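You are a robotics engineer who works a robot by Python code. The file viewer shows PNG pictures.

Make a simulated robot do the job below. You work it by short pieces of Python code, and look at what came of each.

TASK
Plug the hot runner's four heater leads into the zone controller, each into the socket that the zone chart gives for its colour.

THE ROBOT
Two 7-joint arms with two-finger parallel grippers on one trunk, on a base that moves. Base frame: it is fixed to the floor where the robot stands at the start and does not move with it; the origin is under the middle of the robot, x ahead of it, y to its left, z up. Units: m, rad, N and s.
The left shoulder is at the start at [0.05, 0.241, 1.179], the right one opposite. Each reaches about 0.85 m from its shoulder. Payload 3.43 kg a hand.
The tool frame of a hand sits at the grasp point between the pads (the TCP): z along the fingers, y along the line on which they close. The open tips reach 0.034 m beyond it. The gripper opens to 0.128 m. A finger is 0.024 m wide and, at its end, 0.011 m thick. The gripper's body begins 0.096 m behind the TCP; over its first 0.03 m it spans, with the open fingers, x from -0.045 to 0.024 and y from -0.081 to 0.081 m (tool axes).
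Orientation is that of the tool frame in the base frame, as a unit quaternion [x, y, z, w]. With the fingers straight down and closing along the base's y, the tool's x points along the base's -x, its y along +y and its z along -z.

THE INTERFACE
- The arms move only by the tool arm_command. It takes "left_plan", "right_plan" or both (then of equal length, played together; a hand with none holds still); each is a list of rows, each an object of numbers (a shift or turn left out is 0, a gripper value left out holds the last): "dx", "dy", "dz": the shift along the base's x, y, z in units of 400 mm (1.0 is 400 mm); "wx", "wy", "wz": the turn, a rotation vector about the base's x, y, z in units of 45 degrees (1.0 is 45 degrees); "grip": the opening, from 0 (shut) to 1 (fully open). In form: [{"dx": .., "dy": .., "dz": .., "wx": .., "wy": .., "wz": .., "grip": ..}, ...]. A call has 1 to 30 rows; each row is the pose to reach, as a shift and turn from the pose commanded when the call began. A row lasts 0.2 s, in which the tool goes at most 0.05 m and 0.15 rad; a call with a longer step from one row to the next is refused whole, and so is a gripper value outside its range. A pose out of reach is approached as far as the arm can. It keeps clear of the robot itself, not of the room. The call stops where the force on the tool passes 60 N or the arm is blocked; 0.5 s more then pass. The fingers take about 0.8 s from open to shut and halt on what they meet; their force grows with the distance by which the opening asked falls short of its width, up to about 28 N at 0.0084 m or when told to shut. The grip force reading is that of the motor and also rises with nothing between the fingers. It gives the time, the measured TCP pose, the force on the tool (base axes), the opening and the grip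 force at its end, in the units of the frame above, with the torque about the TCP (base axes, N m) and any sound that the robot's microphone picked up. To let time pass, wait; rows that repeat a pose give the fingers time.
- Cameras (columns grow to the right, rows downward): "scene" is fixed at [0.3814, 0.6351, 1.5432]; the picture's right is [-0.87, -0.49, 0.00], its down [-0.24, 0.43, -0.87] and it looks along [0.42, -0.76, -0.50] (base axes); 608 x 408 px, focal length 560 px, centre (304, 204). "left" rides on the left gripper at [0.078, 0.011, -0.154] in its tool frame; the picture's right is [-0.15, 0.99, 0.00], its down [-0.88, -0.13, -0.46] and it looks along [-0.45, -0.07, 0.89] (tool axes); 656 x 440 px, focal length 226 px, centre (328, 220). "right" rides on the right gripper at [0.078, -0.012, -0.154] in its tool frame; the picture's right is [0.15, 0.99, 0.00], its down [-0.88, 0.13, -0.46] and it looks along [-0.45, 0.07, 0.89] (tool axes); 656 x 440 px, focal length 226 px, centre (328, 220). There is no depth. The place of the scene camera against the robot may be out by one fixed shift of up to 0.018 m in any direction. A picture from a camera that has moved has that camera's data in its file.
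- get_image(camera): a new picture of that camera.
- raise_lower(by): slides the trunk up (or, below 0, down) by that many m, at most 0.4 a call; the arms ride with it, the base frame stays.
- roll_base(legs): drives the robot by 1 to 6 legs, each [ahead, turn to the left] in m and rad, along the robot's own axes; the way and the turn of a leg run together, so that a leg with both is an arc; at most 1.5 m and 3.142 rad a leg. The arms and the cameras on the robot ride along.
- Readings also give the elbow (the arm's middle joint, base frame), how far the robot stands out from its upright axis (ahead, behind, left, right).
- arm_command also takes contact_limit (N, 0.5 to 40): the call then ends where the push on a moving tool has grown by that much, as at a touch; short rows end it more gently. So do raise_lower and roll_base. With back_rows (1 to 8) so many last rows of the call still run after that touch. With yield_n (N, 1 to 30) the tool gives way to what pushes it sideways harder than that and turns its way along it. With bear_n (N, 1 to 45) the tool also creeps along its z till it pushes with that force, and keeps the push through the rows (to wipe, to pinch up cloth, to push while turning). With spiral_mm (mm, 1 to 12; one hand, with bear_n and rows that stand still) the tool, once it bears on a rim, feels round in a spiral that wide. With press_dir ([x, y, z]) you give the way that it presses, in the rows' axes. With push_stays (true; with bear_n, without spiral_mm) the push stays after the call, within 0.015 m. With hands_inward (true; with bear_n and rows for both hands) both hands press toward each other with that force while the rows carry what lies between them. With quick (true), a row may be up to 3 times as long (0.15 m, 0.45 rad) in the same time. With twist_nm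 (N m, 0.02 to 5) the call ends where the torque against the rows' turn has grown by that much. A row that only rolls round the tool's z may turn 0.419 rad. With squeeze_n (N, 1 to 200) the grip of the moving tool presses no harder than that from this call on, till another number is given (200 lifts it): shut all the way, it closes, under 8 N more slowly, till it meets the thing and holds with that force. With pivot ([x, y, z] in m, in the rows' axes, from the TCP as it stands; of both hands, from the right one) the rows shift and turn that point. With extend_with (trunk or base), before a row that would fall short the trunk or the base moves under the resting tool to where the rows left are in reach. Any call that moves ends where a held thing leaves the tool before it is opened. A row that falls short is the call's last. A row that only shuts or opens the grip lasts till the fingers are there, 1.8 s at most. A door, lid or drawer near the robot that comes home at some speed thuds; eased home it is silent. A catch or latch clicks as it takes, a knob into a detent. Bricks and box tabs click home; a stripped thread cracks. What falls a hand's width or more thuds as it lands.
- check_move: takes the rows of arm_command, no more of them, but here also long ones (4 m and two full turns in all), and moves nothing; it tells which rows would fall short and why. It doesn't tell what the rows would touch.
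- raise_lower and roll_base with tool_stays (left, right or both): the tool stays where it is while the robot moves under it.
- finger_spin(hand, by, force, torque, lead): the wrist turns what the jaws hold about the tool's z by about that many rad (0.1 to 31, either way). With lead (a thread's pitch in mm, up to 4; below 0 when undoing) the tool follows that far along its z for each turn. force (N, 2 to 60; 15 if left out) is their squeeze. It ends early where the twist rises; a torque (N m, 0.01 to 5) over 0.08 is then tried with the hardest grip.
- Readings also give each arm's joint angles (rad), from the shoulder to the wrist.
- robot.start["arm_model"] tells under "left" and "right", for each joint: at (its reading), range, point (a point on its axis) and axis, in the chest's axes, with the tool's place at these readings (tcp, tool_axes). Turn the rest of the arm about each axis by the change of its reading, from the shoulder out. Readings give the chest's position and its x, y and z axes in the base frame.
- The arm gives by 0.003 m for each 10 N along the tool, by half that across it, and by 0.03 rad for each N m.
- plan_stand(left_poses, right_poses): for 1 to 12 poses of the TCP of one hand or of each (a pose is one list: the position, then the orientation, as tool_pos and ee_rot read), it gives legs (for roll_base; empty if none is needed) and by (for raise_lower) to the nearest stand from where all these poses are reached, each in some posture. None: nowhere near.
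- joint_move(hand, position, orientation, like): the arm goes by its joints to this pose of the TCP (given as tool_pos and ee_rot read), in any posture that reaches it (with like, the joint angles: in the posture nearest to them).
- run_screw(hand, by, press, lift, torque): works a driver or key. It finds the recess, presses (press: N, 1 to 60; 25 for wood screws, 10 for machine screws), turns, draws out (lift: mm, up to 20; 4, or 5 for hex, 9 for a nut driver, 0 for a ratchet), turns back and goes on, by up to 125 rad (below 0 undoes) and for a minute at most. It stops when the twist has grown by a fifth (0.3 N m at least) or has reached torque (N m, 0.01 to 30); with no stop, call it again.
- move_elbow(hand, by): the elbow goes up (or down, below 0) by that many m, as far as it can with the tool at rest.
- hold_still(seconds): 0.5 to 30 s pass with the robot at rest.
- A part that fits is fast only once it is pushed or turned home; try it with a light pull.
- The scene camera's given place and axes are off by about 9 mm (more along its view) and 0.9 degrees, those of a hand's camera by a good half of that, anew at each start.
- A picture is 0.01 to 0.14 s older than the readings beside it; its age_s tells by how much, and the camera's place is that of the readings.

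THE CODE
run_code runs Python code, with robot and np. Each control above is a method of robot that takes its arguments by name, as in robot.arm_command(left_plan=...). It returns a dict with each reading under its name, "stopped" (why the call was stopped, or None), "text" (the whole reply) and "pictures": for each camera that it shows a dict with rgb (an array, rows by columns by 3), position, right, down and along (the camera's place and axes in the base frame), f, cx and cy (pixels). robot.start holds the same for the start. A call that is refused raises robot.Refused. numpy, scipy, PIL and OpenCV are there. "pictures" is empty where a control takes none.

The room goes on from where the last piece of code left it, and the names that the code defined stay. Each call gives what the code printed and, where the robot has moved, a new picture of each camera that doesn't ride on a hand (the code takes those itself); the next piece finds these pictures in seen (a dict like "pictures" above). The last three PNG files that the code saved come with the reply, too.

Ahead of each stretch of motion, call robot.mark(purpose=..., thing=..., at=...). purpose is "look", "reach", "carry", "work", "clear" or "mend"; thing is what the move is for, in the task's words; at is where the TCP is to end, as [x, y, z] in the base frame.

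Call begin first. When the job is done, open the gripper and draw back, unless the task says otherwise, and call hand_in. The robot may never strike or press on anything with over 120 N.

Request:
begin()

```text
The code runs in /workdir/runs/start0.
time_s: 0.0
left_tool_pos: [0.4003, 0.1834, 1.2583]
left_ee_rot: [0.0, 1.0, -0.002, -0.001]
left_wrist_force: [-0.7, -0.1, -0.2]
left_moment: [0.04, 0.02, 0.01]
left_grip_width: 0.128
left_grasp_force: 0.1
left_joint angles: [2.297, 0.613, -1.562, 1.497, -0.967, 2.011, -2.114]
left_elbow: [0.2506, 0.4044, 1.3545]
right_tool_pos: [0.3252, -0.1811, 1.1506]
right_ee_rot: [-0.001, 1.0, 0.0, 0.001]
right_wrist_force: [0.1, 0.2, 0.1]
right_moment: [-0.01, 0.01, 0.0]
right_grip_width: 0.1281
right_grasp_force: 0.1
right_joint angles: [1.84, 0.77, -1.127, 2.053, -1.065, 2.011, -1.698]
right_elbow: [0.2721, -0.445, 1.252]
trunk travel left (down, up): [-0.35, 0.051]
robot x, y, heading: [-0.003, 0.0026, 0.001]
stands out: [0.447, 0.28, 0.466, 0.512]
chest position: [-0.0007, -0.0009, 1.1791]
chest axes: [[1.0, 0.0, 0.0], [0.0, 1.0, 0.0], [0.0, 0.0, 1.0]]
at 0 s; pictures: scene
```

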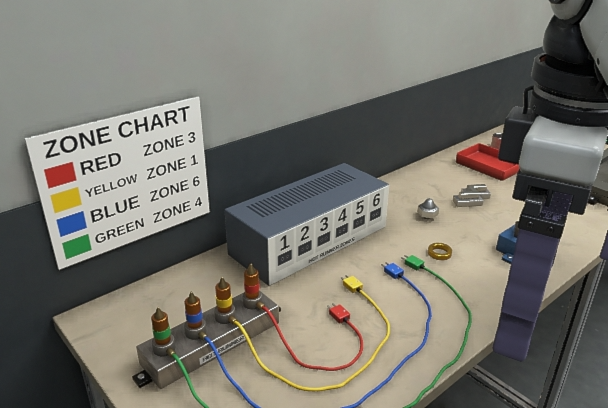

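```python
from PIL import Image
import json
print(robot.start.keys())
print(robot.start['arm_model'])
def show(p,name,box=None,s=1):
    im=Image.fromarray(p['rgb'])
    if box: im=im.crop(box)
    if s!=1: im=im.resize((int(im.width*s),int(im.height*s)),Image.LANCZOS)
    im.save(name)
def snap(c):
    r=robot.get_image(camera=c)
    return r['pictures'][c]
P0={c:snap(c) for c in ['scene','left','right']}
for c in P0:
    print(c,{k:v for k,v in P0[c].items() if k!='rgb'})
show(P0['scene'],'s.png',s=2)
show(P0['left'],'l.png',s=2)
show(P0['right'],'r.png',s=2)
```

```text
dict_keys(['stopped', 'text', 'time_s', 'left_tool_pos', 'left_ee_rot', 'left_wrist_force', 'left_moment', 'left_grip_width', 'left_grasp_force', 'left_joint angles', 'left_elbow', 'right_tool_pos', 'right_ee_rot', 'right_wrist_force', 'right_moment', 'right_grip_width', 'right_grasp_force', 'right_joint angles', 'right_elbow', 'trunk travel left (down, up)', 'robot x, y, heading', 'stands out', 'chest position', 'chest axes', 'pictures', 'arm_model'])
{'left': {'at': [2.29668, 0.61348, -1.56172, 1.49784, -0.96604, 2.00992, -2.11447], 'range': [[-1.15192, 2.96706], [-0.40143, 2.56563], [-2.56563, 2.56563], [0.03491, 2.51327], [-2.86234, 2.86234], [-2.00713, 2.00713], [-3.00197, 3.00197]], 'point': [[0.05, 0.1767, 0.0], [0.05, 0.2411, 0.0], [0.1069, 0.2947, 0.0505], [0.2481, 0.4033, 0.176], [0.3046, 0.3417, 0.2273], [0.4001, 0.1839, 0.3145], [0.4001, 0.1837, 0.2595]], 'axis': [[0.0, -1.0, 0.0], [-0.6637, 0.0, 0.748], [-0.6116, -0.5757, -0.5427], [0.6676, -0.0074, -0.7445], [-0.468, 0.7735, -0.4274], [0.8559, 0.5171, -0.0012], [-0.0002, 0.0028, 1.0]], 'slides': [False, False, False, False, False, False, False], 'tcp': [0.4001, 0.1832, 0.0785], 'tool_axes': [[-1.0, 0.0002, -0.0002], [0.0002, 1.0, -0.0028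], [0.0002, -0.0028, -1.0]]}, 'right': {'at': [1.84028, 0.76952, -1.12818, 2.05303, -1.065, 2.00992, -1.69803], 'range': [[-1.15192, 2.96706], [-0.40143, 2.56563], [-2.56563, 2.56563], [0.03491, 2.51327], [-2.86234, 2.86234], [-2.00713, 2.00713], [-3.00197, 3.00197]], 'point': [[0.05, -0.1768, 0.0], [0.05, -0.2412, 0.0], [0.1144, -0.3059, 0.0178], [0.2745, -0.4439, 0.0709], [0.3023, -0.364, 0.1205], [0.3258, -0.1809, 0.2073], [0.3258, -0.1808, 0.1523]], 'axis': [[0.0, -1.0, 0.0], [0.2662, 0.0, -0.9639], [0.6923, -0.6958, 0.1912], [-0.5278, -0.3076, 0.7917], [0.1148, 0.8977, 0.4254], [-0.9919, 0.1269, 0.0], [0.0001, 0.0002, -1.0]], 'slides': [False, False, False, False, False, False, False], 'tcp': [0.3258, -0.1808, -0.0287], 'tool_axes': [[-1.0, 0.0, -0.0001], [0.0, 1.0, 0.0002], [0.0001, 0.0002, -1.0]]}}
scene {'position': array([0.3814, 0.6351, 1.5432]), 'right': array([-0.8737, -0.4865,  0.    ]), 'down': array([-0.242 ,  0.4346, -0.8675]), 'along': array([ 0.4221, -0.7579, -0.4974]), 'f': 560.5, 'cx': 304.0, 'cy': 204.0, 'age_s': 0.08}
left {'position': array([0.3227, 0.1949, 1.4115]), 'right': array([ 0.1465,  0.9892, -0.0042]), 'down': array([ 0.8805, -0.1285,  0.4564]), 'along': array([ 0.4509, -0.0705, -0.8898]), 'f': 225.6, 'cx': 328.0, 'cy': 220.0, 'age_s': 0.015}
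right {'position': array([ 0.2496, -0.1933,  1.3032]), 'right': array([-1.460e-01,  9.893e-01, -2.000e-04]), 'down': array([0.8805, 0.1301, 0.4559]), 'along': array([ 0.451 ,  0.0664, -0.8901]), 'f': 225.6, 'cx': 328.0, 'cy': 220.0, 'age_s': 0.026}
at 0 s; pictures: s.png, l.png, r.png
```

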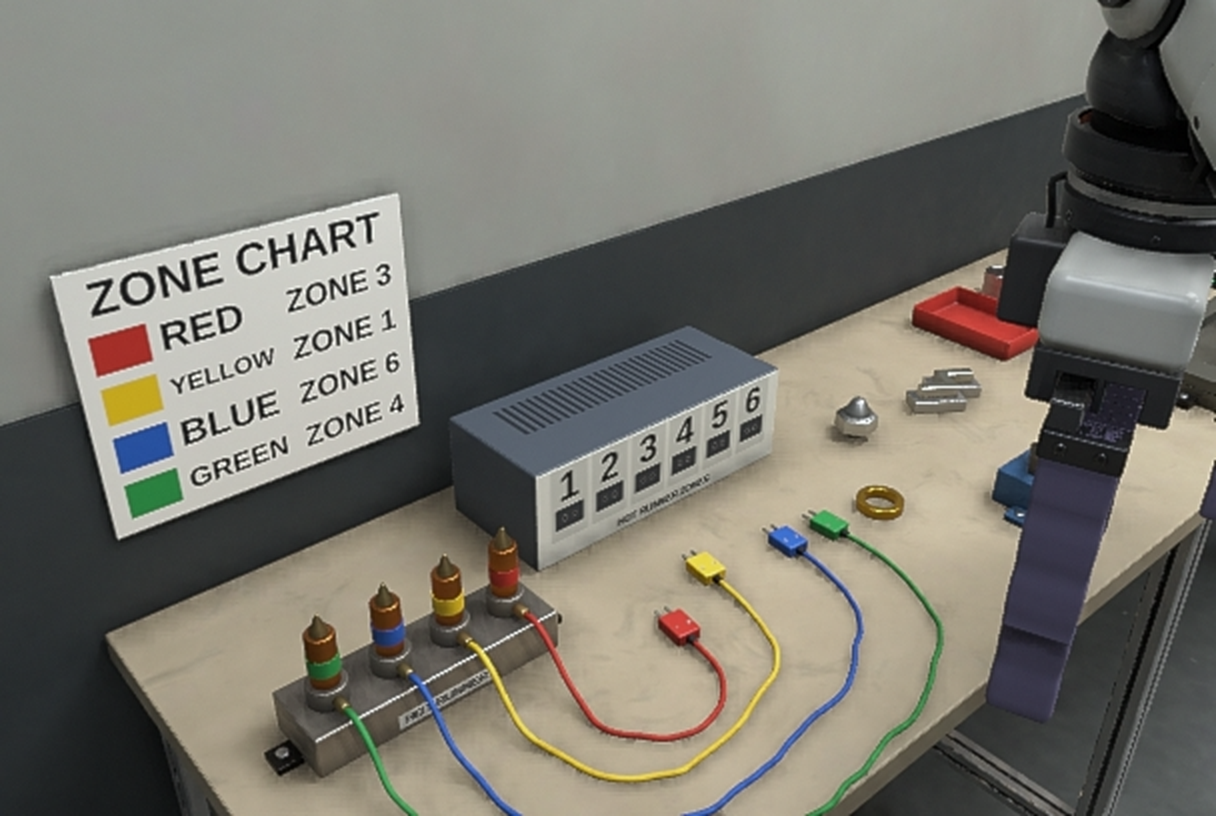

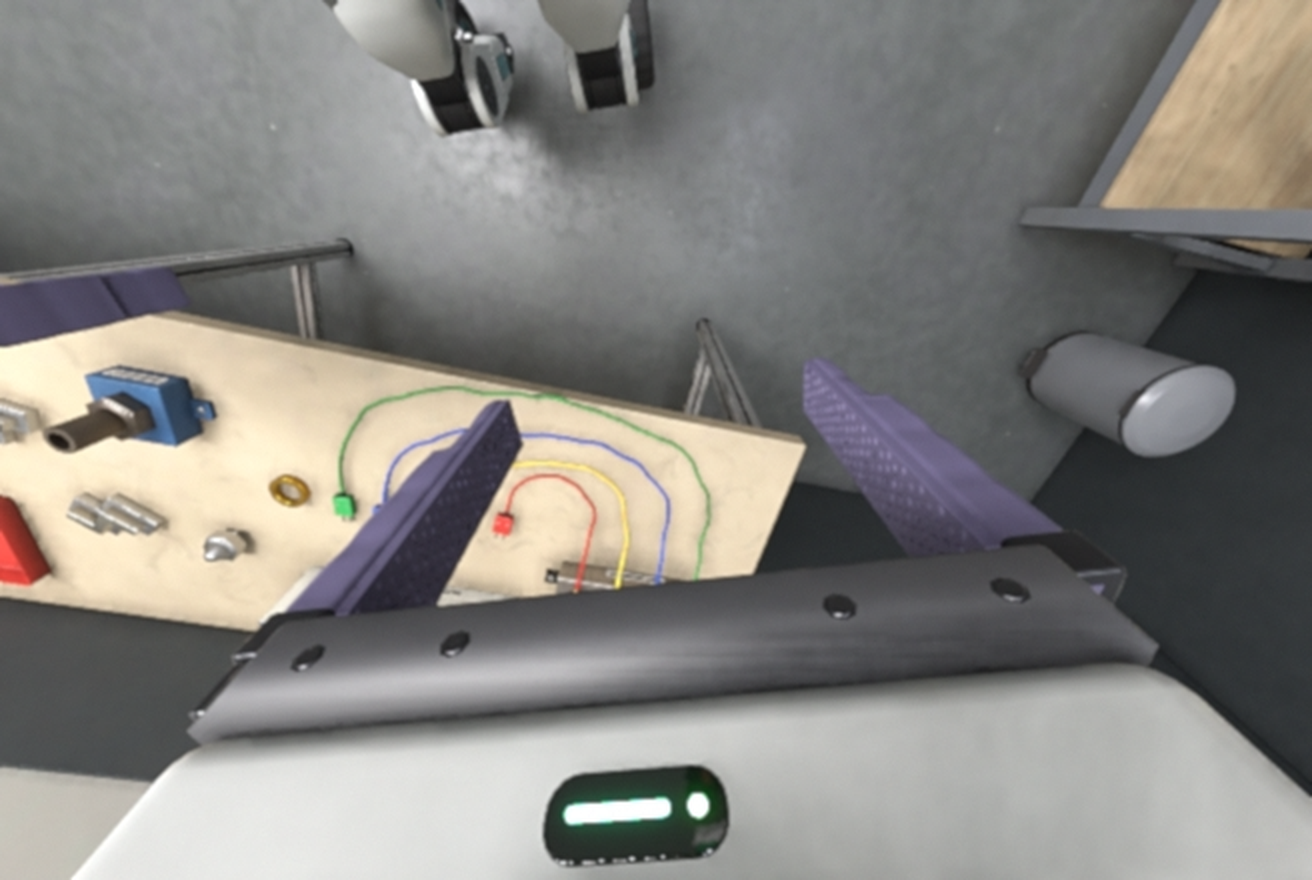

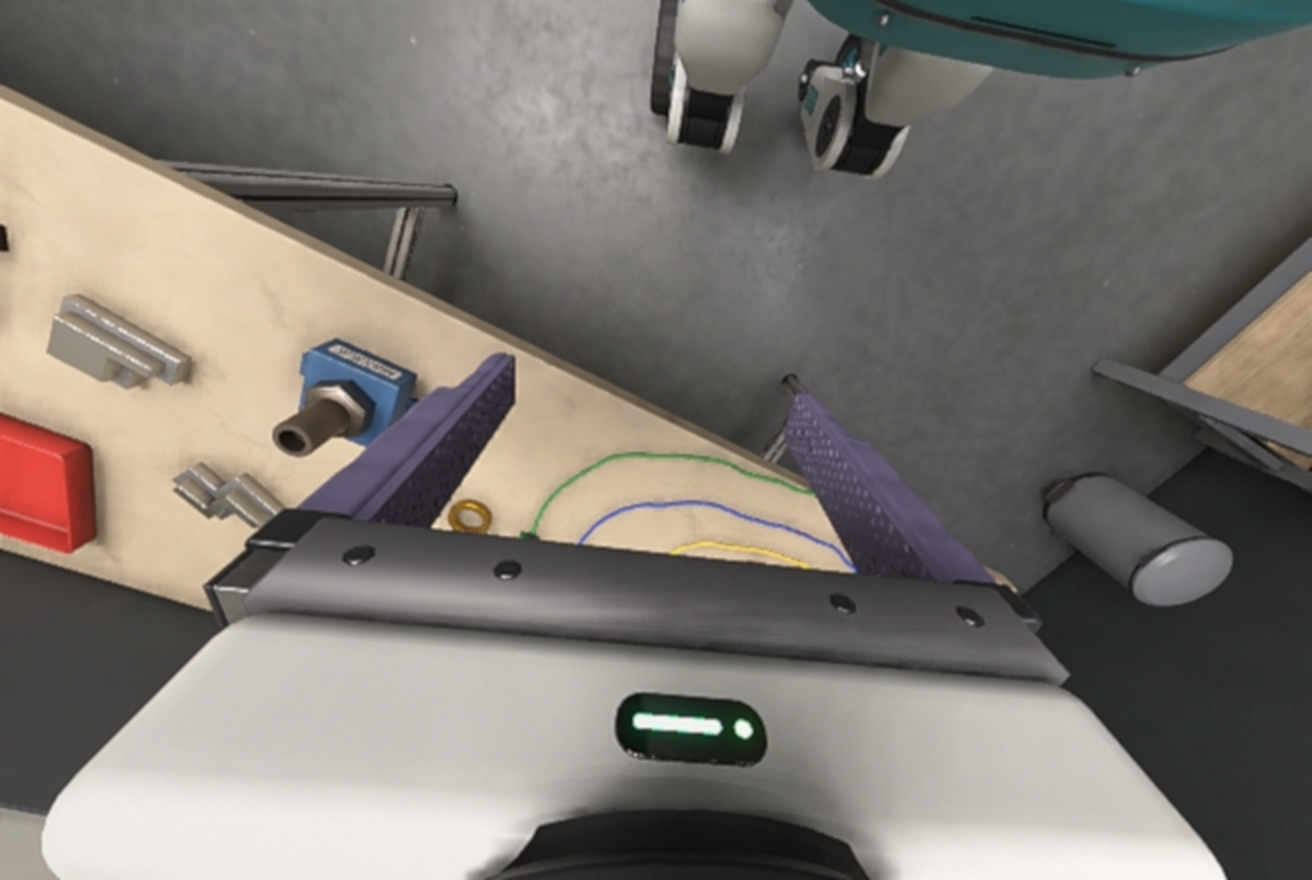

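```python
show(P0['scene'],'s.png',box=(250,170,420,300),s=7)
show(P0['scene'],'s2.png',box=(310,240,470,340),s=8)
show(P0['left'],'l.png',box=(120,180,380,320),s=5)
```

```text
at 0 s; pictures: s.png, s2.png, l.png
```

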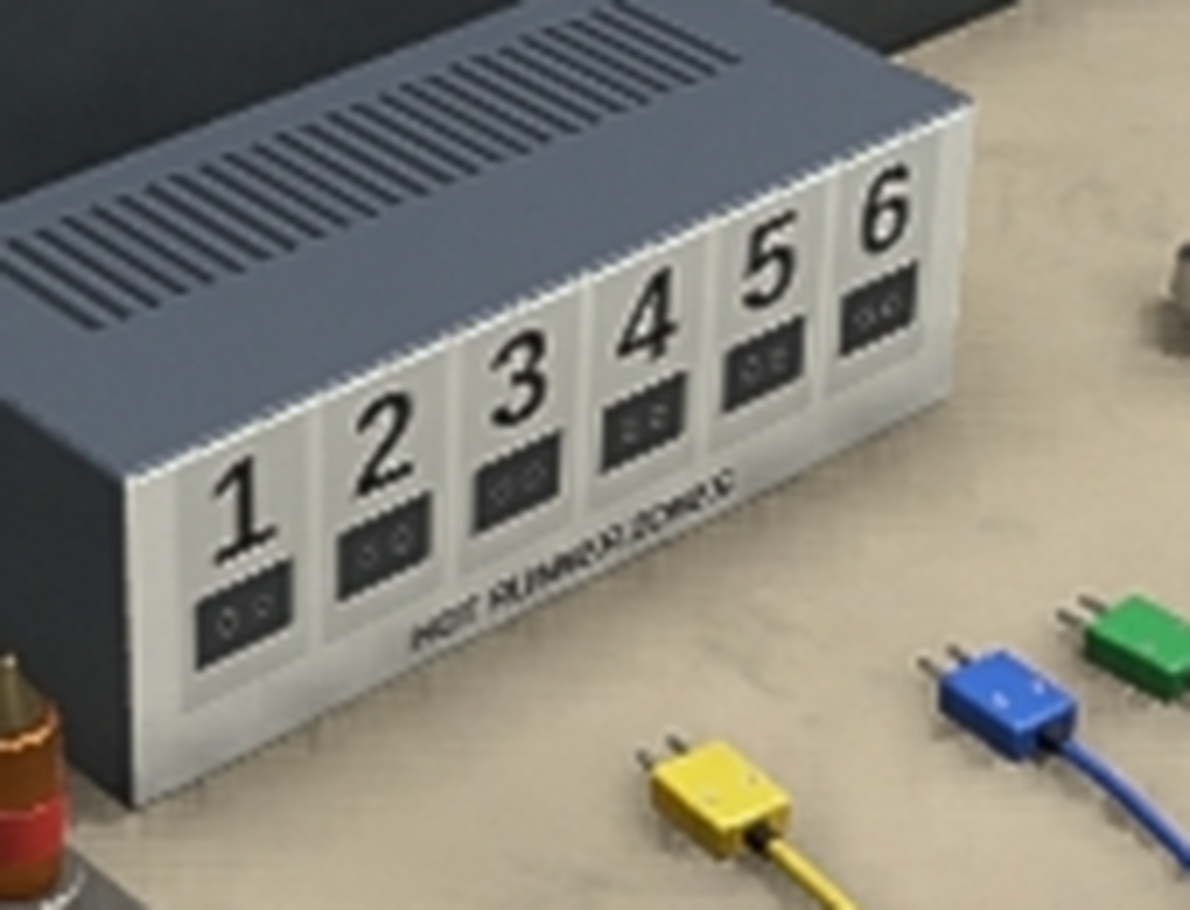

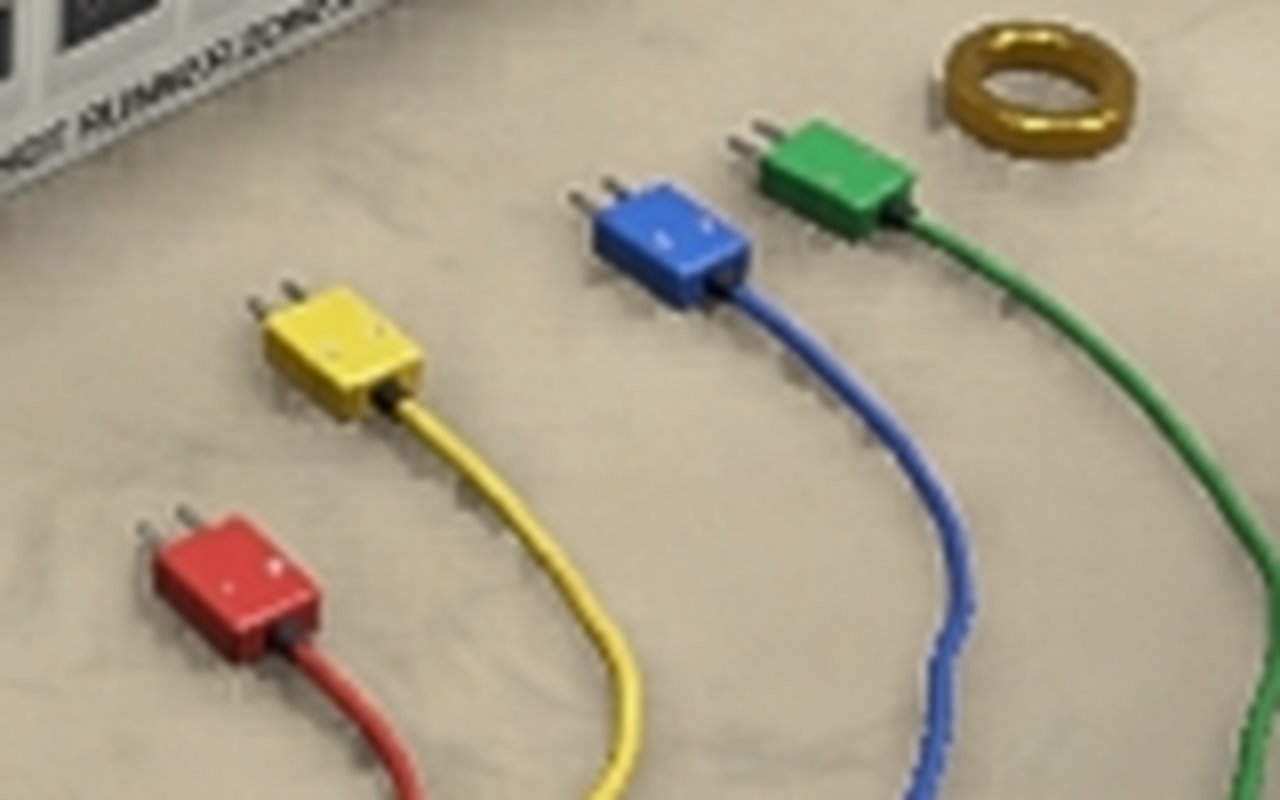

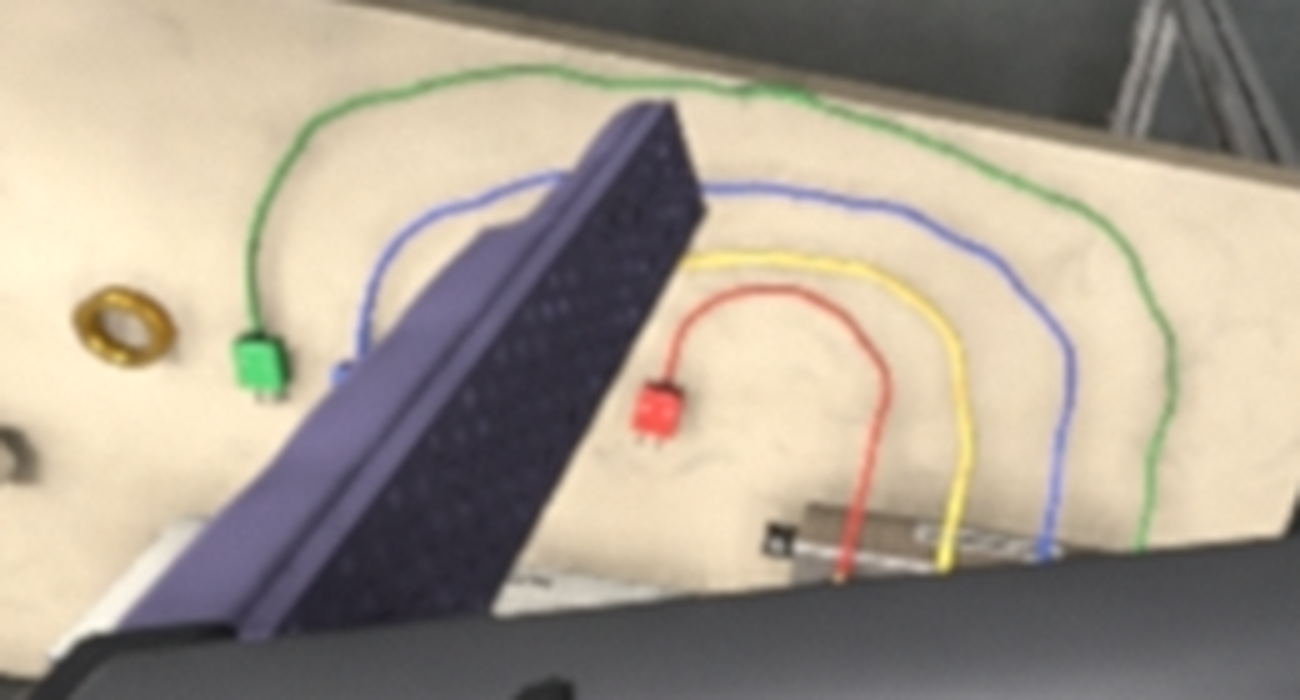

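```python
def ray(p,u,v):
    d=p['along']+p['right']*(u-p['cx'])/p['f']+p['down']*(v-p['cy'])/p['f']
    return np.array(p['position']),d/np.linalg.norm(d)
def tri(*obs):
    A=np.zeros((3,3));b=np.zeros(3);R=[]
    for p,u,v in obs:
        o,d=ray(p,u,v);M=np.eye(3)-np.outer(d,d);A+=M;b+=M@o;R.append((o,M))
    x=np.linalg.solve(A,b)
    return x,[round(float(np.linalg.norm(M@(x-o))),4) for o,M in R]
def onz(p,u,v,z):
    o,d=ray(p,u,v);return o+d*(z-o[2])/d[2]
def proj(p,x):
    r=np.array(x)-p['position'];z=r@p['along']
    return np.array([p['cx']+p['f']*(r@p['right'])/z,p['cy']+p['f']*(r@p['down'])/z])
np.set_printoptions(precision=4,suppress=True)
S,L,R_=P0['scene'],P0['left'],P0['right']
print('red',tri((S,339.5,311.9),(L,251.4,262)))
print('green',tri((S,414.75,260.6),(L,172,253)))
print('ring',tri((S,440,250),(L,145,245.2),(R_,234.5,258.5)))
print('ringLR',tri((L,145,245.2),(R_,234.5,258.5)))
print('tube',tri((L,30,219),(R_,146,219)))
for z in (0.85,0.87,0.89,0.91):
    print(z)
    for n,u,v in [('cornerL',250+135/7,170+808/7),('cornerR',250+950/7,170+398/7),('red',339.5,311.9),('yel',310+343/8,240+338/8),('blue',310+673/8,240+228/8),('green',414.75,260.6),('tablecorner',53,317)]:
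        print('  ',n,onz(S,u,v,z))
```

```text
red (array([ 0.7196, -0.1077,  0.8447]), [0.0015, 0.0015])
green (array([ 0.6543, -0.3429,  0.8389]), [0.0022, 0.0022])
ring (array([ 0.6036, -0.3685,  0.87  ]), [0.0065, 0.0093, 0.0035])
ringLR (array([ 0.5901, -0.3586,  0.8883]), [0.0021, 0.0021])
tube (array([ 0.4396, -0.4397,  1.003 ]), [0.0001, 0.0001])
0.85
   cornerL [ 0.8718 -0.1039  0.85  ]
   cornerR [ 0.752  -0.4202  0.85  ]
   red [ 0.7155 -0.1005  0.85  ]
   yel [ 0.7312 -0.1939  0.85  ]
   blue [ 0.6759 -0.2773  0.85  ]
   green [ 0.648  -0.3249  0.85  ]
   tablecorner [1.1697 0.1686 0.85  ]
0.87
   cornerL [ 0.8577 -0.0826  0.87  ]
   cornerR [ 0.7413 -0.3898  0.87  ]
   red [ 0.7058 -0.0793  0.87  ]
   yel [ 0.7211 -0.17    0.87  ]
   blue [ 0.6674 -0.251   0.87  ]
   green [ 0.6404 -0.2972  0.87  ]
   tablecorner [1.147  0.1821 0.87  ]
0.89
   cornerL [ 0.8435 -0.0613  0.89  ]
   cornerR [ 0.7306 -0.3593  0.89  ]
   red [ 0.6962 -0.0581  0.89  ]
   yel [ 0.711 -0.146  0.89 ]
   blue [ 0.6589 -0.2247  0.89  ]
   green [ 0.6327 -0.2695  0.89  ]
   tablecorner [1.1243 0.1955 0.89  ]
0.91
   cornerL [ 0.8294 -0.0399  0.91  ]
   cornerR [ 0.7199 -0.3289  0.91  ]
   red [ 0.6865 -0.0368  0.91  ]
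   yel [ 0.7009 -0.1221  0.91  ]
   blue [ 0.6505 -0.1984  0.91  ]
   green [ 0.625  -0.2418  0.91  ]
   tablecorner [1.1015 0.209  0.91  ]
at 0 s; pictures: none, as the robot has not moved
```

```python
import cv2
zt=0.835
print('edge L',[onz(L,u,v,zt) for u,v in [(85,157),(200,180),(300,200),(402,220)]])
print('edge R',[onz(R_,u,v,zt) for u,v in [(0,47),(100,97),(200,146),(380,235)]])
print('edge S',[onz(S,u,v,zt) for u,v in [(600,258),(500,345),(425,405),(53,317),(108,405)]])
print('legs L',[onz(L,u,v,0) for u,v in [(173,123),(351,162)]])
print('legs R',[onz(R_,u,v,0) for u,v in [(225,97),(395,191)]])
print('feet L',[onz(L,u,v,0.05) for u,v in [(235,66),(303,54)]])
print('feet R',[onz(R_,u,v,0.05) for u,v in [(352,75),(430,87)]])
print('other table',[onz(L,u,v,0) for u,v in [(512,108)]],[onz(R_,u,v,0) for u,v in [(548,184)]])
def ortho(p,z,org,ang,xr,yr,res):
    c,s=np.cos(ang),np.sin(ang)
    xs=np.arange(xr[1],xr[0],-res);ys=np.arange(yr[1],yr[0],-res)
    X,Y=np.meshgrid(xs,ys,indexing='ij')
    W=np.stack([org[0]+c*X-s*Y,org[1]+s*X+c*Y,np.full_like(X,z)],-1)-p['position']
    zz=W@p['along'];u=p['cx']+p['f']*(W@p['right'])/zz;v=p['cy']+p['f']*(W@p['down'])/zz
    return cv2.remap(p['rgb'],(u-0.5).astype('f4'),(v-0.5).astype('f4'),cv2.INTER_CUBIC)
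ang=np.radians(-20.7)
for n,p in (('s',S),('l',L)):
    im=ortho(p,zt+0.005,(0,0),ang,(0.3,1.1),(-0.5,0.7),0.001).copy()
    for k in range(13):
        cv2.line(im,(k*100,0),(k*100,800),(255,255,255),1);cv2.putText(im,'%.1f'%(0.7-k*.1),(k*100+2,12),0,0.4,(255,0,255))
    for k in range(9):
        cv2.line(im,(0,k*100),(1200,k*100),(255,255,255),1);cv2.putText(im,'%.1f'%(1.1-k*.1),(2,k*100-2),0,0.4,(255,0,255))
    Image.fromarray(im).save(n+'.png')
```

```text
edge L [array([ 0.3496, -0.4313,  0.835 ]), array([ 0.4487, -0.1676,  0.835 ]), array([0.5426, 0.0821, 0.835 ]), array([0.6455, 0.3592, 0.835 ])]
edge R [array([ 0.2451, -0.7493,  0.835 ]), array([ 0.2983, -0.6063,  0.835 ]), array([ 0.36  , -0.4354,  0.835 ]), array([ 0.5087, -0.0283,  0.835 ])]
edge S [array([ 0.3051, -0.5509,  0.835 ]), array([ 0.4365, -0.1751,  0.835 ]), array([0.5099, 0.0157, 0.835 ]), array([1.1868, 0.1585, 0.835 ]), array([0.9427, 0.2568, 0.835 ])]
legs L [array([ 0.2858, -0.7106,  0.    ]), array([0.6582, 0.2837, 0.    ])]
legs R [array([ 0.2926, -0.7155,  0.    ]), array([0.6541, 0.2785, 0.    ])]
feet L [array([ 0.0837, -0.2484,  0.05  ]), array([0.0858, 0.0998, 0.05  ])]
feet R [array([ 0.1114, -0.1001,  0.05  ]), array([0.1046, 0.2792, 0.05  ])]
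other table [array([0.4907, 1.2034, 0.    ])] [array([0.4771, 1.174 , 0.    ])]
at 0 s; pictures: s.png, l.png
```

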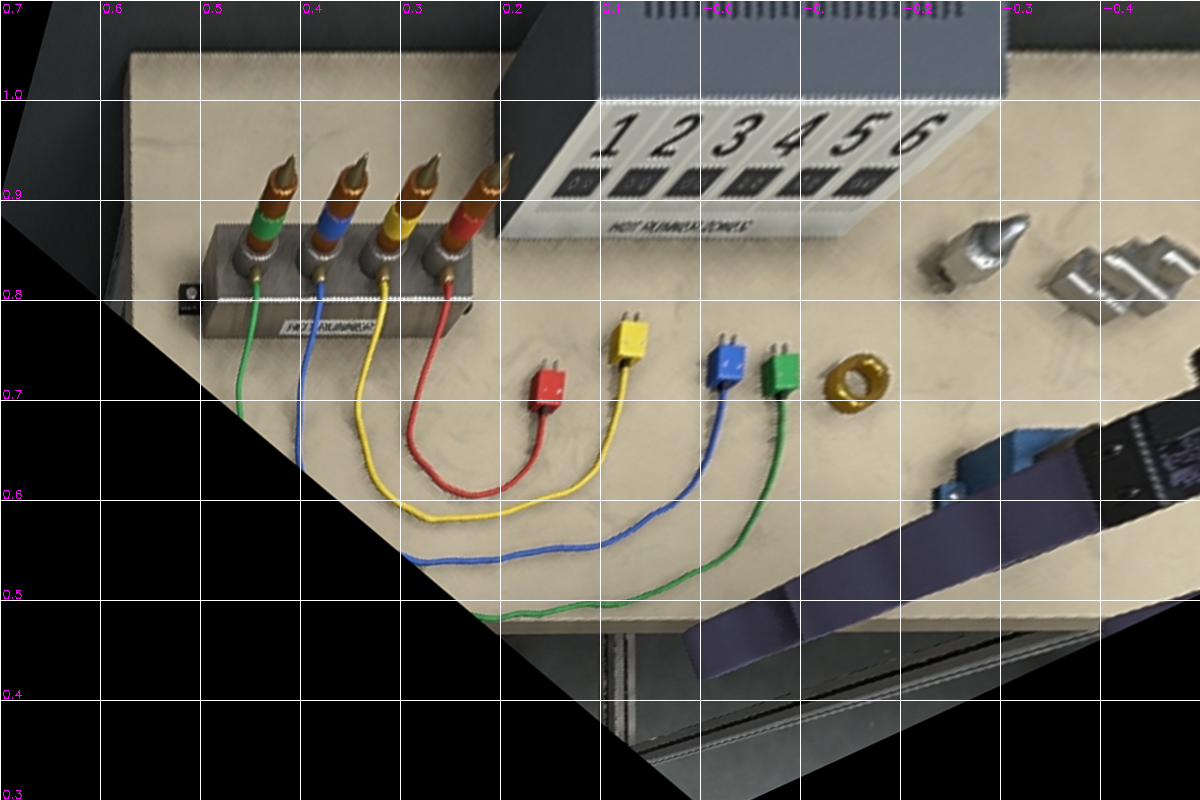

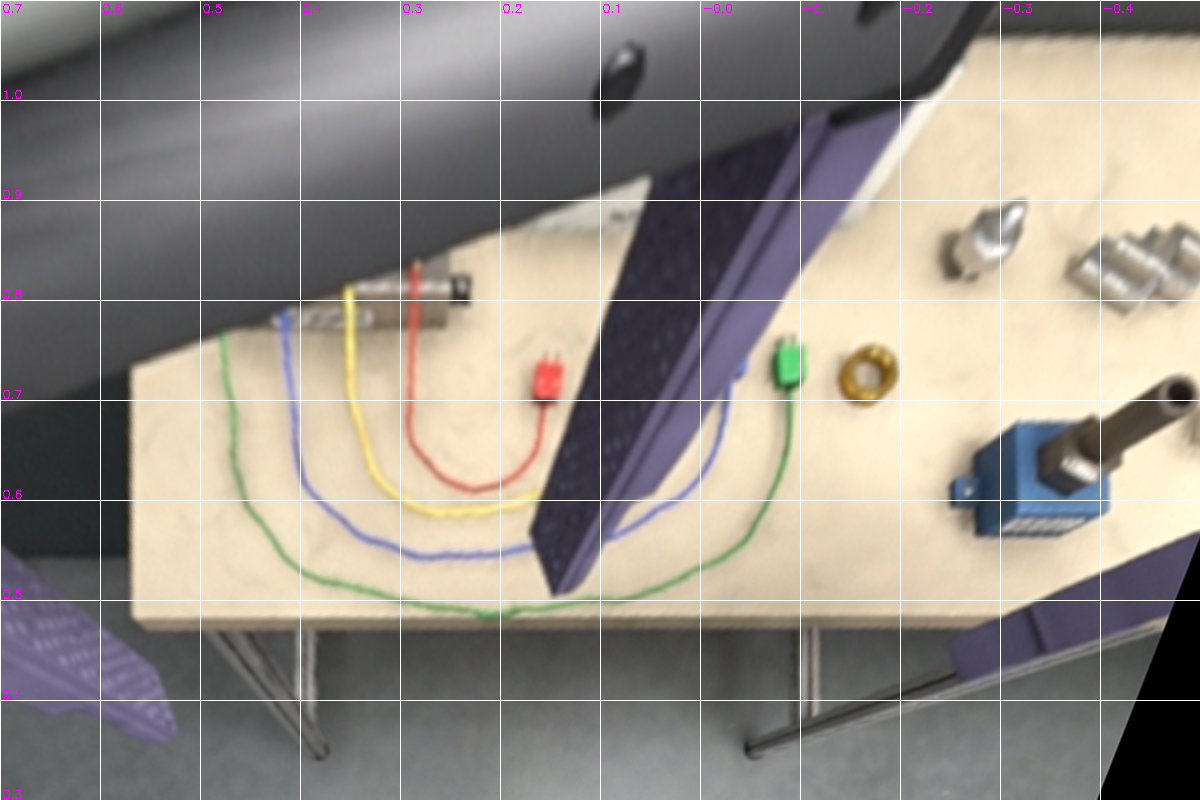

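```python
from scipy.spatial.transform import Rotation as Rot
from scipy.optimize import least_squares
R0=np.diag([-1.,1,-1])
def RT(psi,th): return Rot.from_euler('z',psi).as_matrix()@Rot.from_euler('y',-th).as_matrix()@R0
def T2B(p,a=None):
    a=ang if a is None else a
    return Rot.from_euler('z',a).apply(p)
def B2T(p,a=None):
    a=ang if a is None else a
    return Rot.from_euler('z',-a).apply(p)
def onx(p,u,v,X):
    o,d=ray(p,u,v);o=B2T(o);d=B2T(d);return o+d*(X-o[0])/d[0]
for n,u,v in [('TL',128,478),('TR',975,103),('BL',135,808),('BR',950,398),('s1',245,615),('s2',385,547),('s3',517,484),('s4',644,423),('s5',764,365),('s6',878,309),('s1TL',196,600),('s1BL',197,671),('s1TR',293,560)]:
    print(n,onx(S,250+u/7,170+v/7,0.868))
for z in (1.2,1.1,1.0,0.9,0.8): print(z,onz(R_,500,38,z),onz(R_,560,36,z))
th=np.radians(25)
poses=[list(T2B(p))+list(Rot.from_matrix(RT(ang,th)).as_quat()) for p in [(0.7,0.15,0.87),(0.84,0.155,0.91),(0.84,-0.095,0.91),(0.71,-0.085,0.87)]]
print(robot.plan_stand(right_poses=poses)['text'])
AM=robot.start['arm_model']
def fk(q,h='right'):
    m=AM[h];Rm=np.eye(3);t=np.zeros(3);pts=[]
    for i in range(7):
        p=np.array(m['point'][i]);a=np.array(m['axis'][i]);a=a/np.linalg.norm(a)
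        pts.append(Rm@p+t)
        Ri=Rot.from_rotvec(a*(q[i]-m['at'][i])).as_matrix()
        t=t+Rm@(p-Ri@p);Rm=Rm@Ri
    return Rm@np.array(m['tcp'])+t,Rm@np.array(m['tool_axes']).T,pts
def ik(p,Rm,q0,h='right'):
    rg=np.array(AM[h]['range'])
    def f(q):
        a,b,_=fk(q,h);return np.r_[a-p,0.3*Rot.from_matrix(b@Rm.T).as_rotvec(),0.002*(q-q0)]
    r=least_squares(f,np.clip(q0,rg[:,0]+.02,rg[:,1]-.02),bounds=(rg[:,0]+.01,rg[:,1]-.01))
    return r.x,np.linalg.norm(r.fun[:6])
for (xr,yr,hd) in [(0.24,0.05,0),(0.24,0.09,0),(0.22,0.085,0.2)]:
    print(xr,yr,hd)
    for p in [(0.62,0.15,0.97),(0.7,0.15,0.87),(0.84,0.155,0.91),(0.84,-0.095,0.91),(0.71,-0.085,0.87)]:
        pc=Rot.from_euler('z',-hd).apply(np.array(p)-[xr,yr,1.179])
        q,e=ik(pc,RT(-hd,th),np.array(AM['right']['at']))
        print('  ',p,q.round(2),round(e,4),fk(q)[2][3].round(2))
```

```text
TL [0.868  0.1977 0.9482]
TR [ 0.868  -0.1462  0.9477]
BL [0.868  0.1996 0.8349]
BR [ 0.868  -0.1463  0.8346]
s1 [0.868  0.1579 0.8839]
s2 [0.868  0.1048 0.8843]
s3 [0.868  0.0521 0.8842]
s4 [ 0.868  -0.0011  0.8843]
s5 [ 0.868  -0.0539  0.8845]
s6 [ 0.868  -0.1064  0.8851]
s1TL [0.868  0.1755 0.8972]
s1BL [0.868  0.1758 0.8724]
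s1TR [0.868  0.1398 0.8952]
1.2 [ 0.2192 -0.1346  1.2   ] [ 0.2155 -0.1134  1.2   ]
1.1 [ 0.1897 -0.0777  1.1   ] [ 0.1824 -0.0359  1.1   ]
1.0 [ 0.1603 -0.0208  1.    ] [0.1494 0.0416 1.    ]
0.9 [0.1308 0.0361 0.9   ] [0.1163 0.119  0.9   ]
0.8 [0.1013 0.093  0.8   ] [0.0832 0.1965 0.8   ]
legs: [[0.225, 0.0]]
by: 0.0
0.24 0.05 0
   (0.62, 0.15, 0.97) [ 1.65 -0.1  -1.61  1.8  -1.92  1.65 -1.25] 0.0 [ 0.36 -0.19  0.02]
   (0.7, 0.15, 0.87) [ 1.45 -0.08 -1.75  1.51 -2.12  1.43 -1.45] 0.0 [ 0.35 -0.2  -0.04]
   (0.84, 0.155, 0.91) [ 1.54 -0.23 -1.74  0.87 -1.9   1.24 -1.95] 0.0001 [ 0.35 -0.15 -0.01]
   (0.84, -0.095, 0.91) [ 1.47  0.55 -1.6   1.55 -2.04  1.27 -2.06] 0.0 [ 0.32 -0.39 -0.03]
   (0.71, -0.085, 0.87) [ 1.34  0.69 -1.63  2.05 -2.26  1.4  -1.7 ] 0.0 [ 0.29 -0.42 -0.06]
0.24 0.09 0
   (0.62, 0.15, 0.97) [ 1.62  0.03 -1.59  1.93 -1.94  1.68 -1.25] 0.0 [ 0.36 -0.23  0.01]
   (0.7, 0.15, 0.87) [ 1.43  0.05 -1.73  1.65 -2.16  1.45 -1.45] 0.0 [ 0.36 -0.24 -0.05]
   (0.84, 0.155, 0.91) [ 1.53 -0.08 -1.71  1.06 -1.95  1.26 -1.91] 0.0001 [ 0.36 -0.2  -0.01]
   (0.84, -0.095, 0.91) [ 1.45  0.65 -1.58  1.58 -2.03  1.25 -2.13] 0.0 [ 0.31 -0.41 -0.03]
   (0.71, -0.085, 0.87) [ 1.31  0.82 -1.61  2.09 -2.26  1.35 -1.79] 0.0 [ 0.27 -0.46 -0.06]
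0.22 0.085 0.2
   (0.62, 0.15, 0.97) [ 1.59  0.23 -1.57  2.03 -1.95  1.74 -1.17] 0.0 [ 0.36 -0.29  0.01]
   (0.7, 0.15, 0.87) [ 1.41  0.28 -1.7   1.77 -2.19  1.51 -1.38] 0.0 [ 0.35 -0.31 -0.05]
   (0.84, 0.155, 0.91) [ 1.52  0.2  -1.68  1.24 -2.01  1.32 -1.81] 0.0 [ 0.36 -0.28 -0.02]
   (0.84, -0.095, 0.91) [ 1.42  0.93 -1.54  1.72 -2.05  1.27 -2.08] 0.0 [ 0.25 -0.48 -0.03]
   (0.71, -0.085, 0.87) [ 1.28  1.08 -1.59  2.2  -2.28  1.35 -1.72] 0.0 [ 0.21 -0.51 -0.05]
at 0 s; pictures: scene
```

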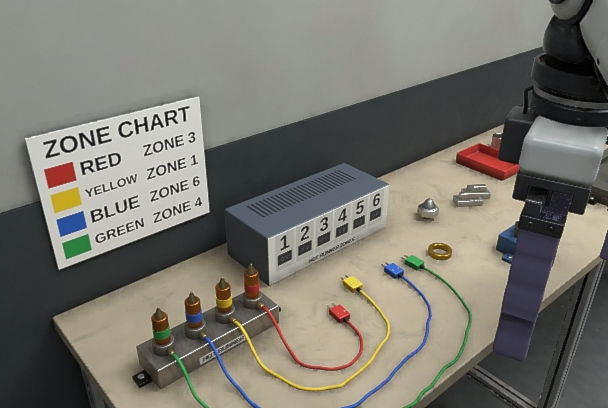

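```python
robot.mark(purpose="reach",thing="red heater lead's plug",at=[0.62,-0.07,0.97])
r=robot.roll_base(legs=[[0.26,-0.16]])
print(r['text'])
last=r
P1={c:snap(c) for c in ['left','right']}
show(P1['left'],'l.png',s=2)
show(P1['right'],'r.png',s=2)
```

```text
time_s: 2.2
left_tool_pos: [0.6842, 0.0969, 1.2569]
left_ee_rot: [0.079, 0.997, -0.001, 0.0]
left_wrist_force: [0.8, 0.6, -0.1]
left_moment: [0.04, 0.0, -0.03]
left_grip_width: 0.128
left_grasp_force: 0.1
left_joint angles: [2.297, 0.613, -1.562, 1.497, -0.967, 2.011, -2.114]
left_elbow: [0.5679, 0.3398, 1.3561]
right_tool_pos: [0.553, -0.251, 1.1493]
right_ee_rot: [0.079, 0.997, 0.001, 0.001]
right_wrist_force: [0.2, -0.7, -0.6]
right_moment: [0.0, 0.01, -0.02]
right_grip_width: 0.1281
right_grasp_force: 0.0
right_joint angles: [1.84, 0.77, -1.127, 2.053, -1.065, 2.011, -1.698]
right_elbow: [0.4617, -0.501, 1.2505]
trunk travel left (down, up): [-0.35, 0.051]
robot x, y, heading: [0.2657, -0.0175, -0.16]
stands out: [0.447, 0.28, 0.466, 0.512]
chest position: [0.2607, -0.0211, 1.1792]
chest axes: [[0.9875, -0.1576, -0.0004], [0.1576, 0.9875, 0.0], [0.0004, 0.0, 1.0]]
at 2 s; pictures: scene, l.png, r.png
```

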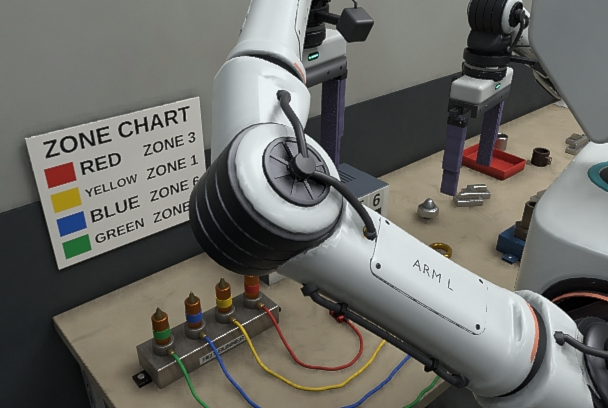

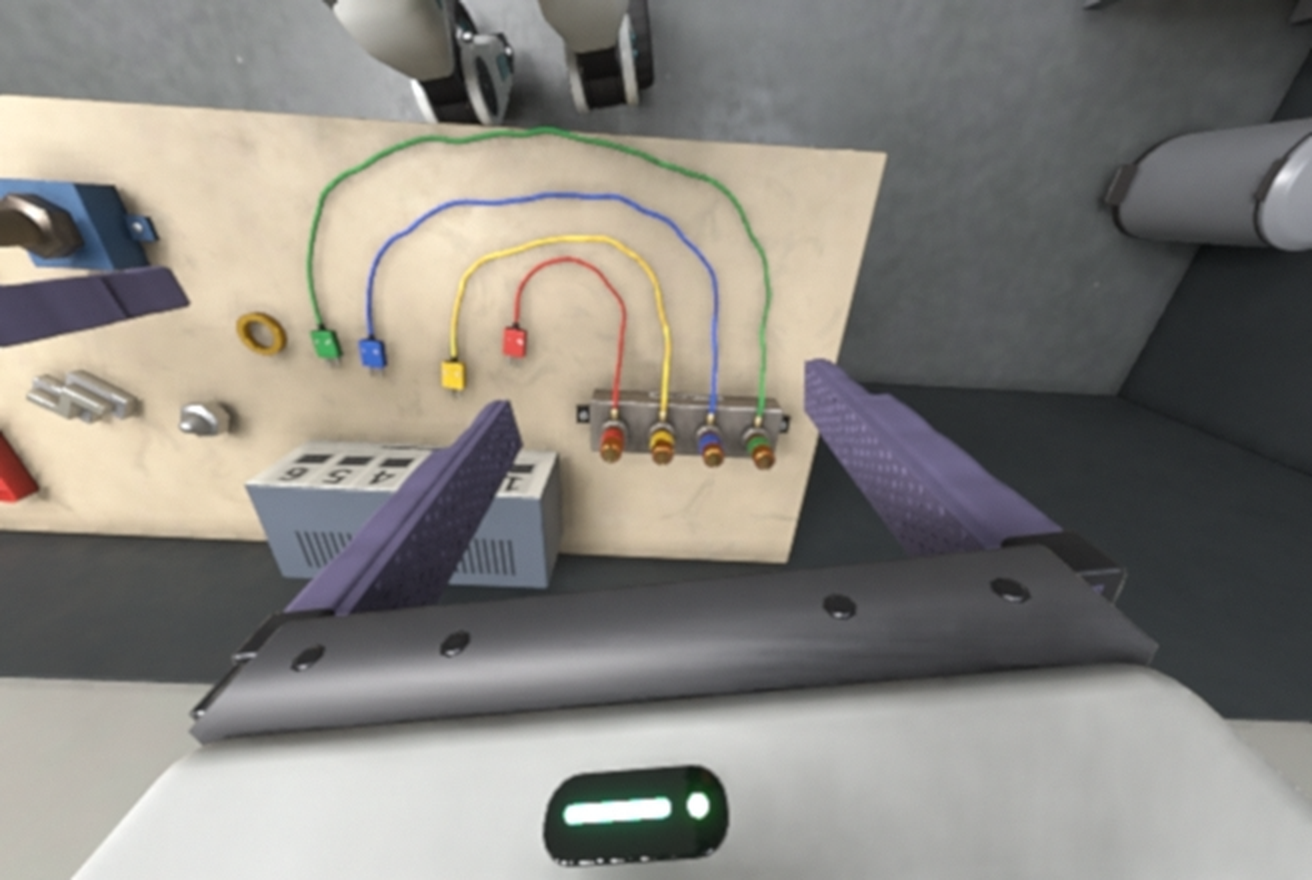

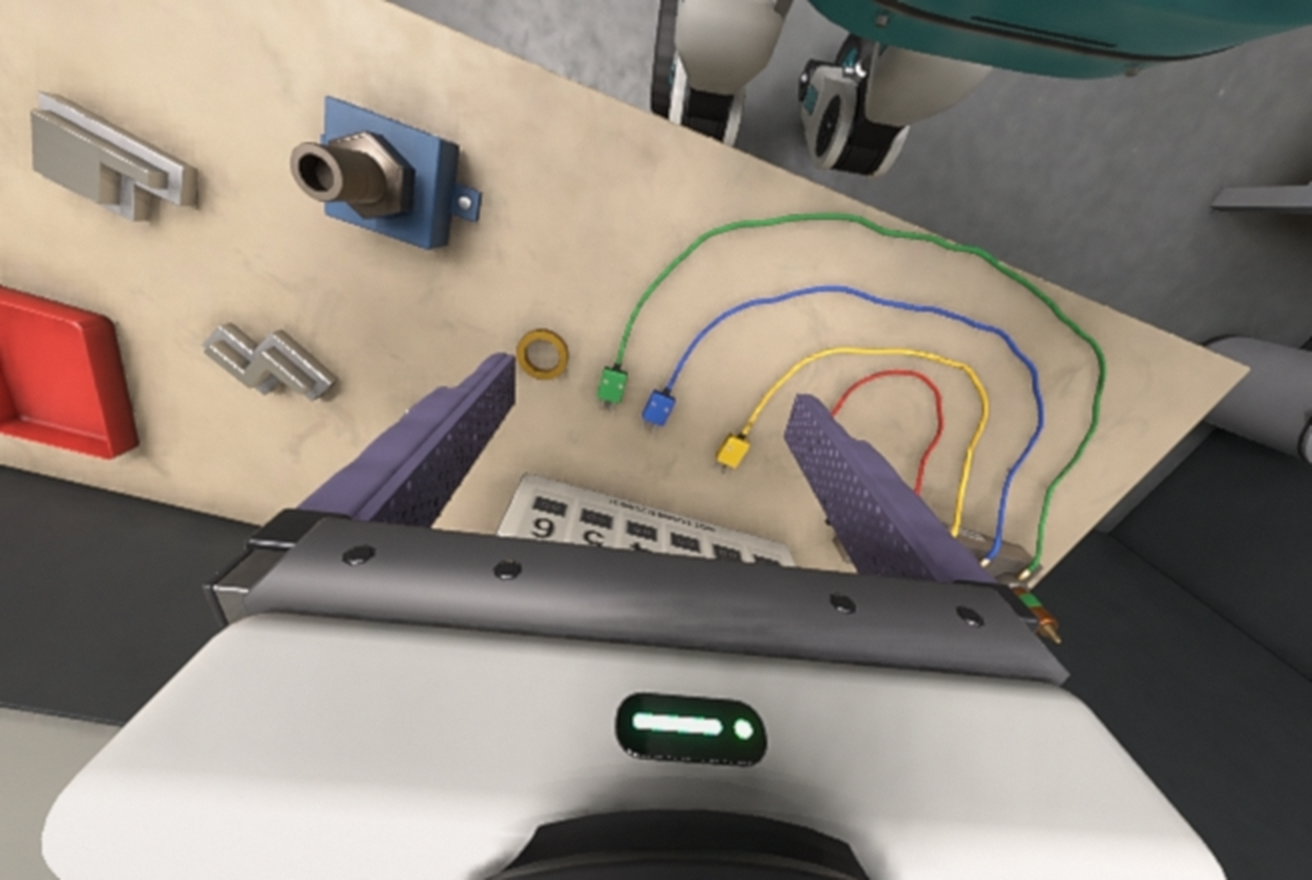

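```python
show(P1['left'],'l.png',box=(110,140,310,300),s=6)
show(P1['right'],'r.png',box=(240,160,420,290),s=7)
def blob(p,col,u,v,rad=14,thr=None):
    im=p['rgb'].astype(float);r,g,b=im[...,0],im[...,1],im[...,2]
    sc={'red':r-np.maximum(g,b)-30,'yellow':np.minimum(r,g)-b-60,'blue':b-np.maximum(r,g)-15,'green':g-np.maximum(r,b)-15}[col]
    m=(sc>0).astype('u1')
    m=cv2.morphologyEx(m,cv2.MORPH_OPEN,np.ones((5,5),'u1'))
    yy,xx=np.mgrid[:m.shape[0],:m.shape[1]]
    m=m*((xx-u)**2+(yy-v)**2<rad**2)
    return (xx*m).sum()/m.sum()+.5,(yy*m).sum()/m.sum()+.5
L1,R1=P1['left'],P1['right']
obs={'red':[(L1,257,171),(L,251,262)],'yellow':[(L1,227,188),(R1,366,226)],'blue':[(L1,186,177),(R1,329,204)],'green':[(L1,163,172),(R1,306,193),(L,172,253)]}
for c,o in obs.items():
    oo=[(p,)+blob(p,c,u,v) for p,u,v in o]
    x,e=tri(*oo);print(c,B2T(x),e,[np.round(k[1:],1) for k in oo])
```

```text
red [0.6808 0.1643 0.8746] [0.0024, 0.0024] [array([257. , 171.1]), array([251.8, 260.4])]
yellow [0.7236 0.0901 0.8779] [0.0022, 0.0022] [array([226.8, 187.9]), array([366.4, 225.6])]
blue [ 0.7013 -0.0024  0.8812] [0.0006, 0.0006] [array([186. , 176.8]), array([329.3, 204.3])]
green [ 0.6921 -0.0544  0.8869] [0.0029, 0.0008, 0.0031] [array([162.9, 172.4]), array([306. , 192.9]), array([172., 253.])]
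at 2 s; pictures: l.png, r.png
```

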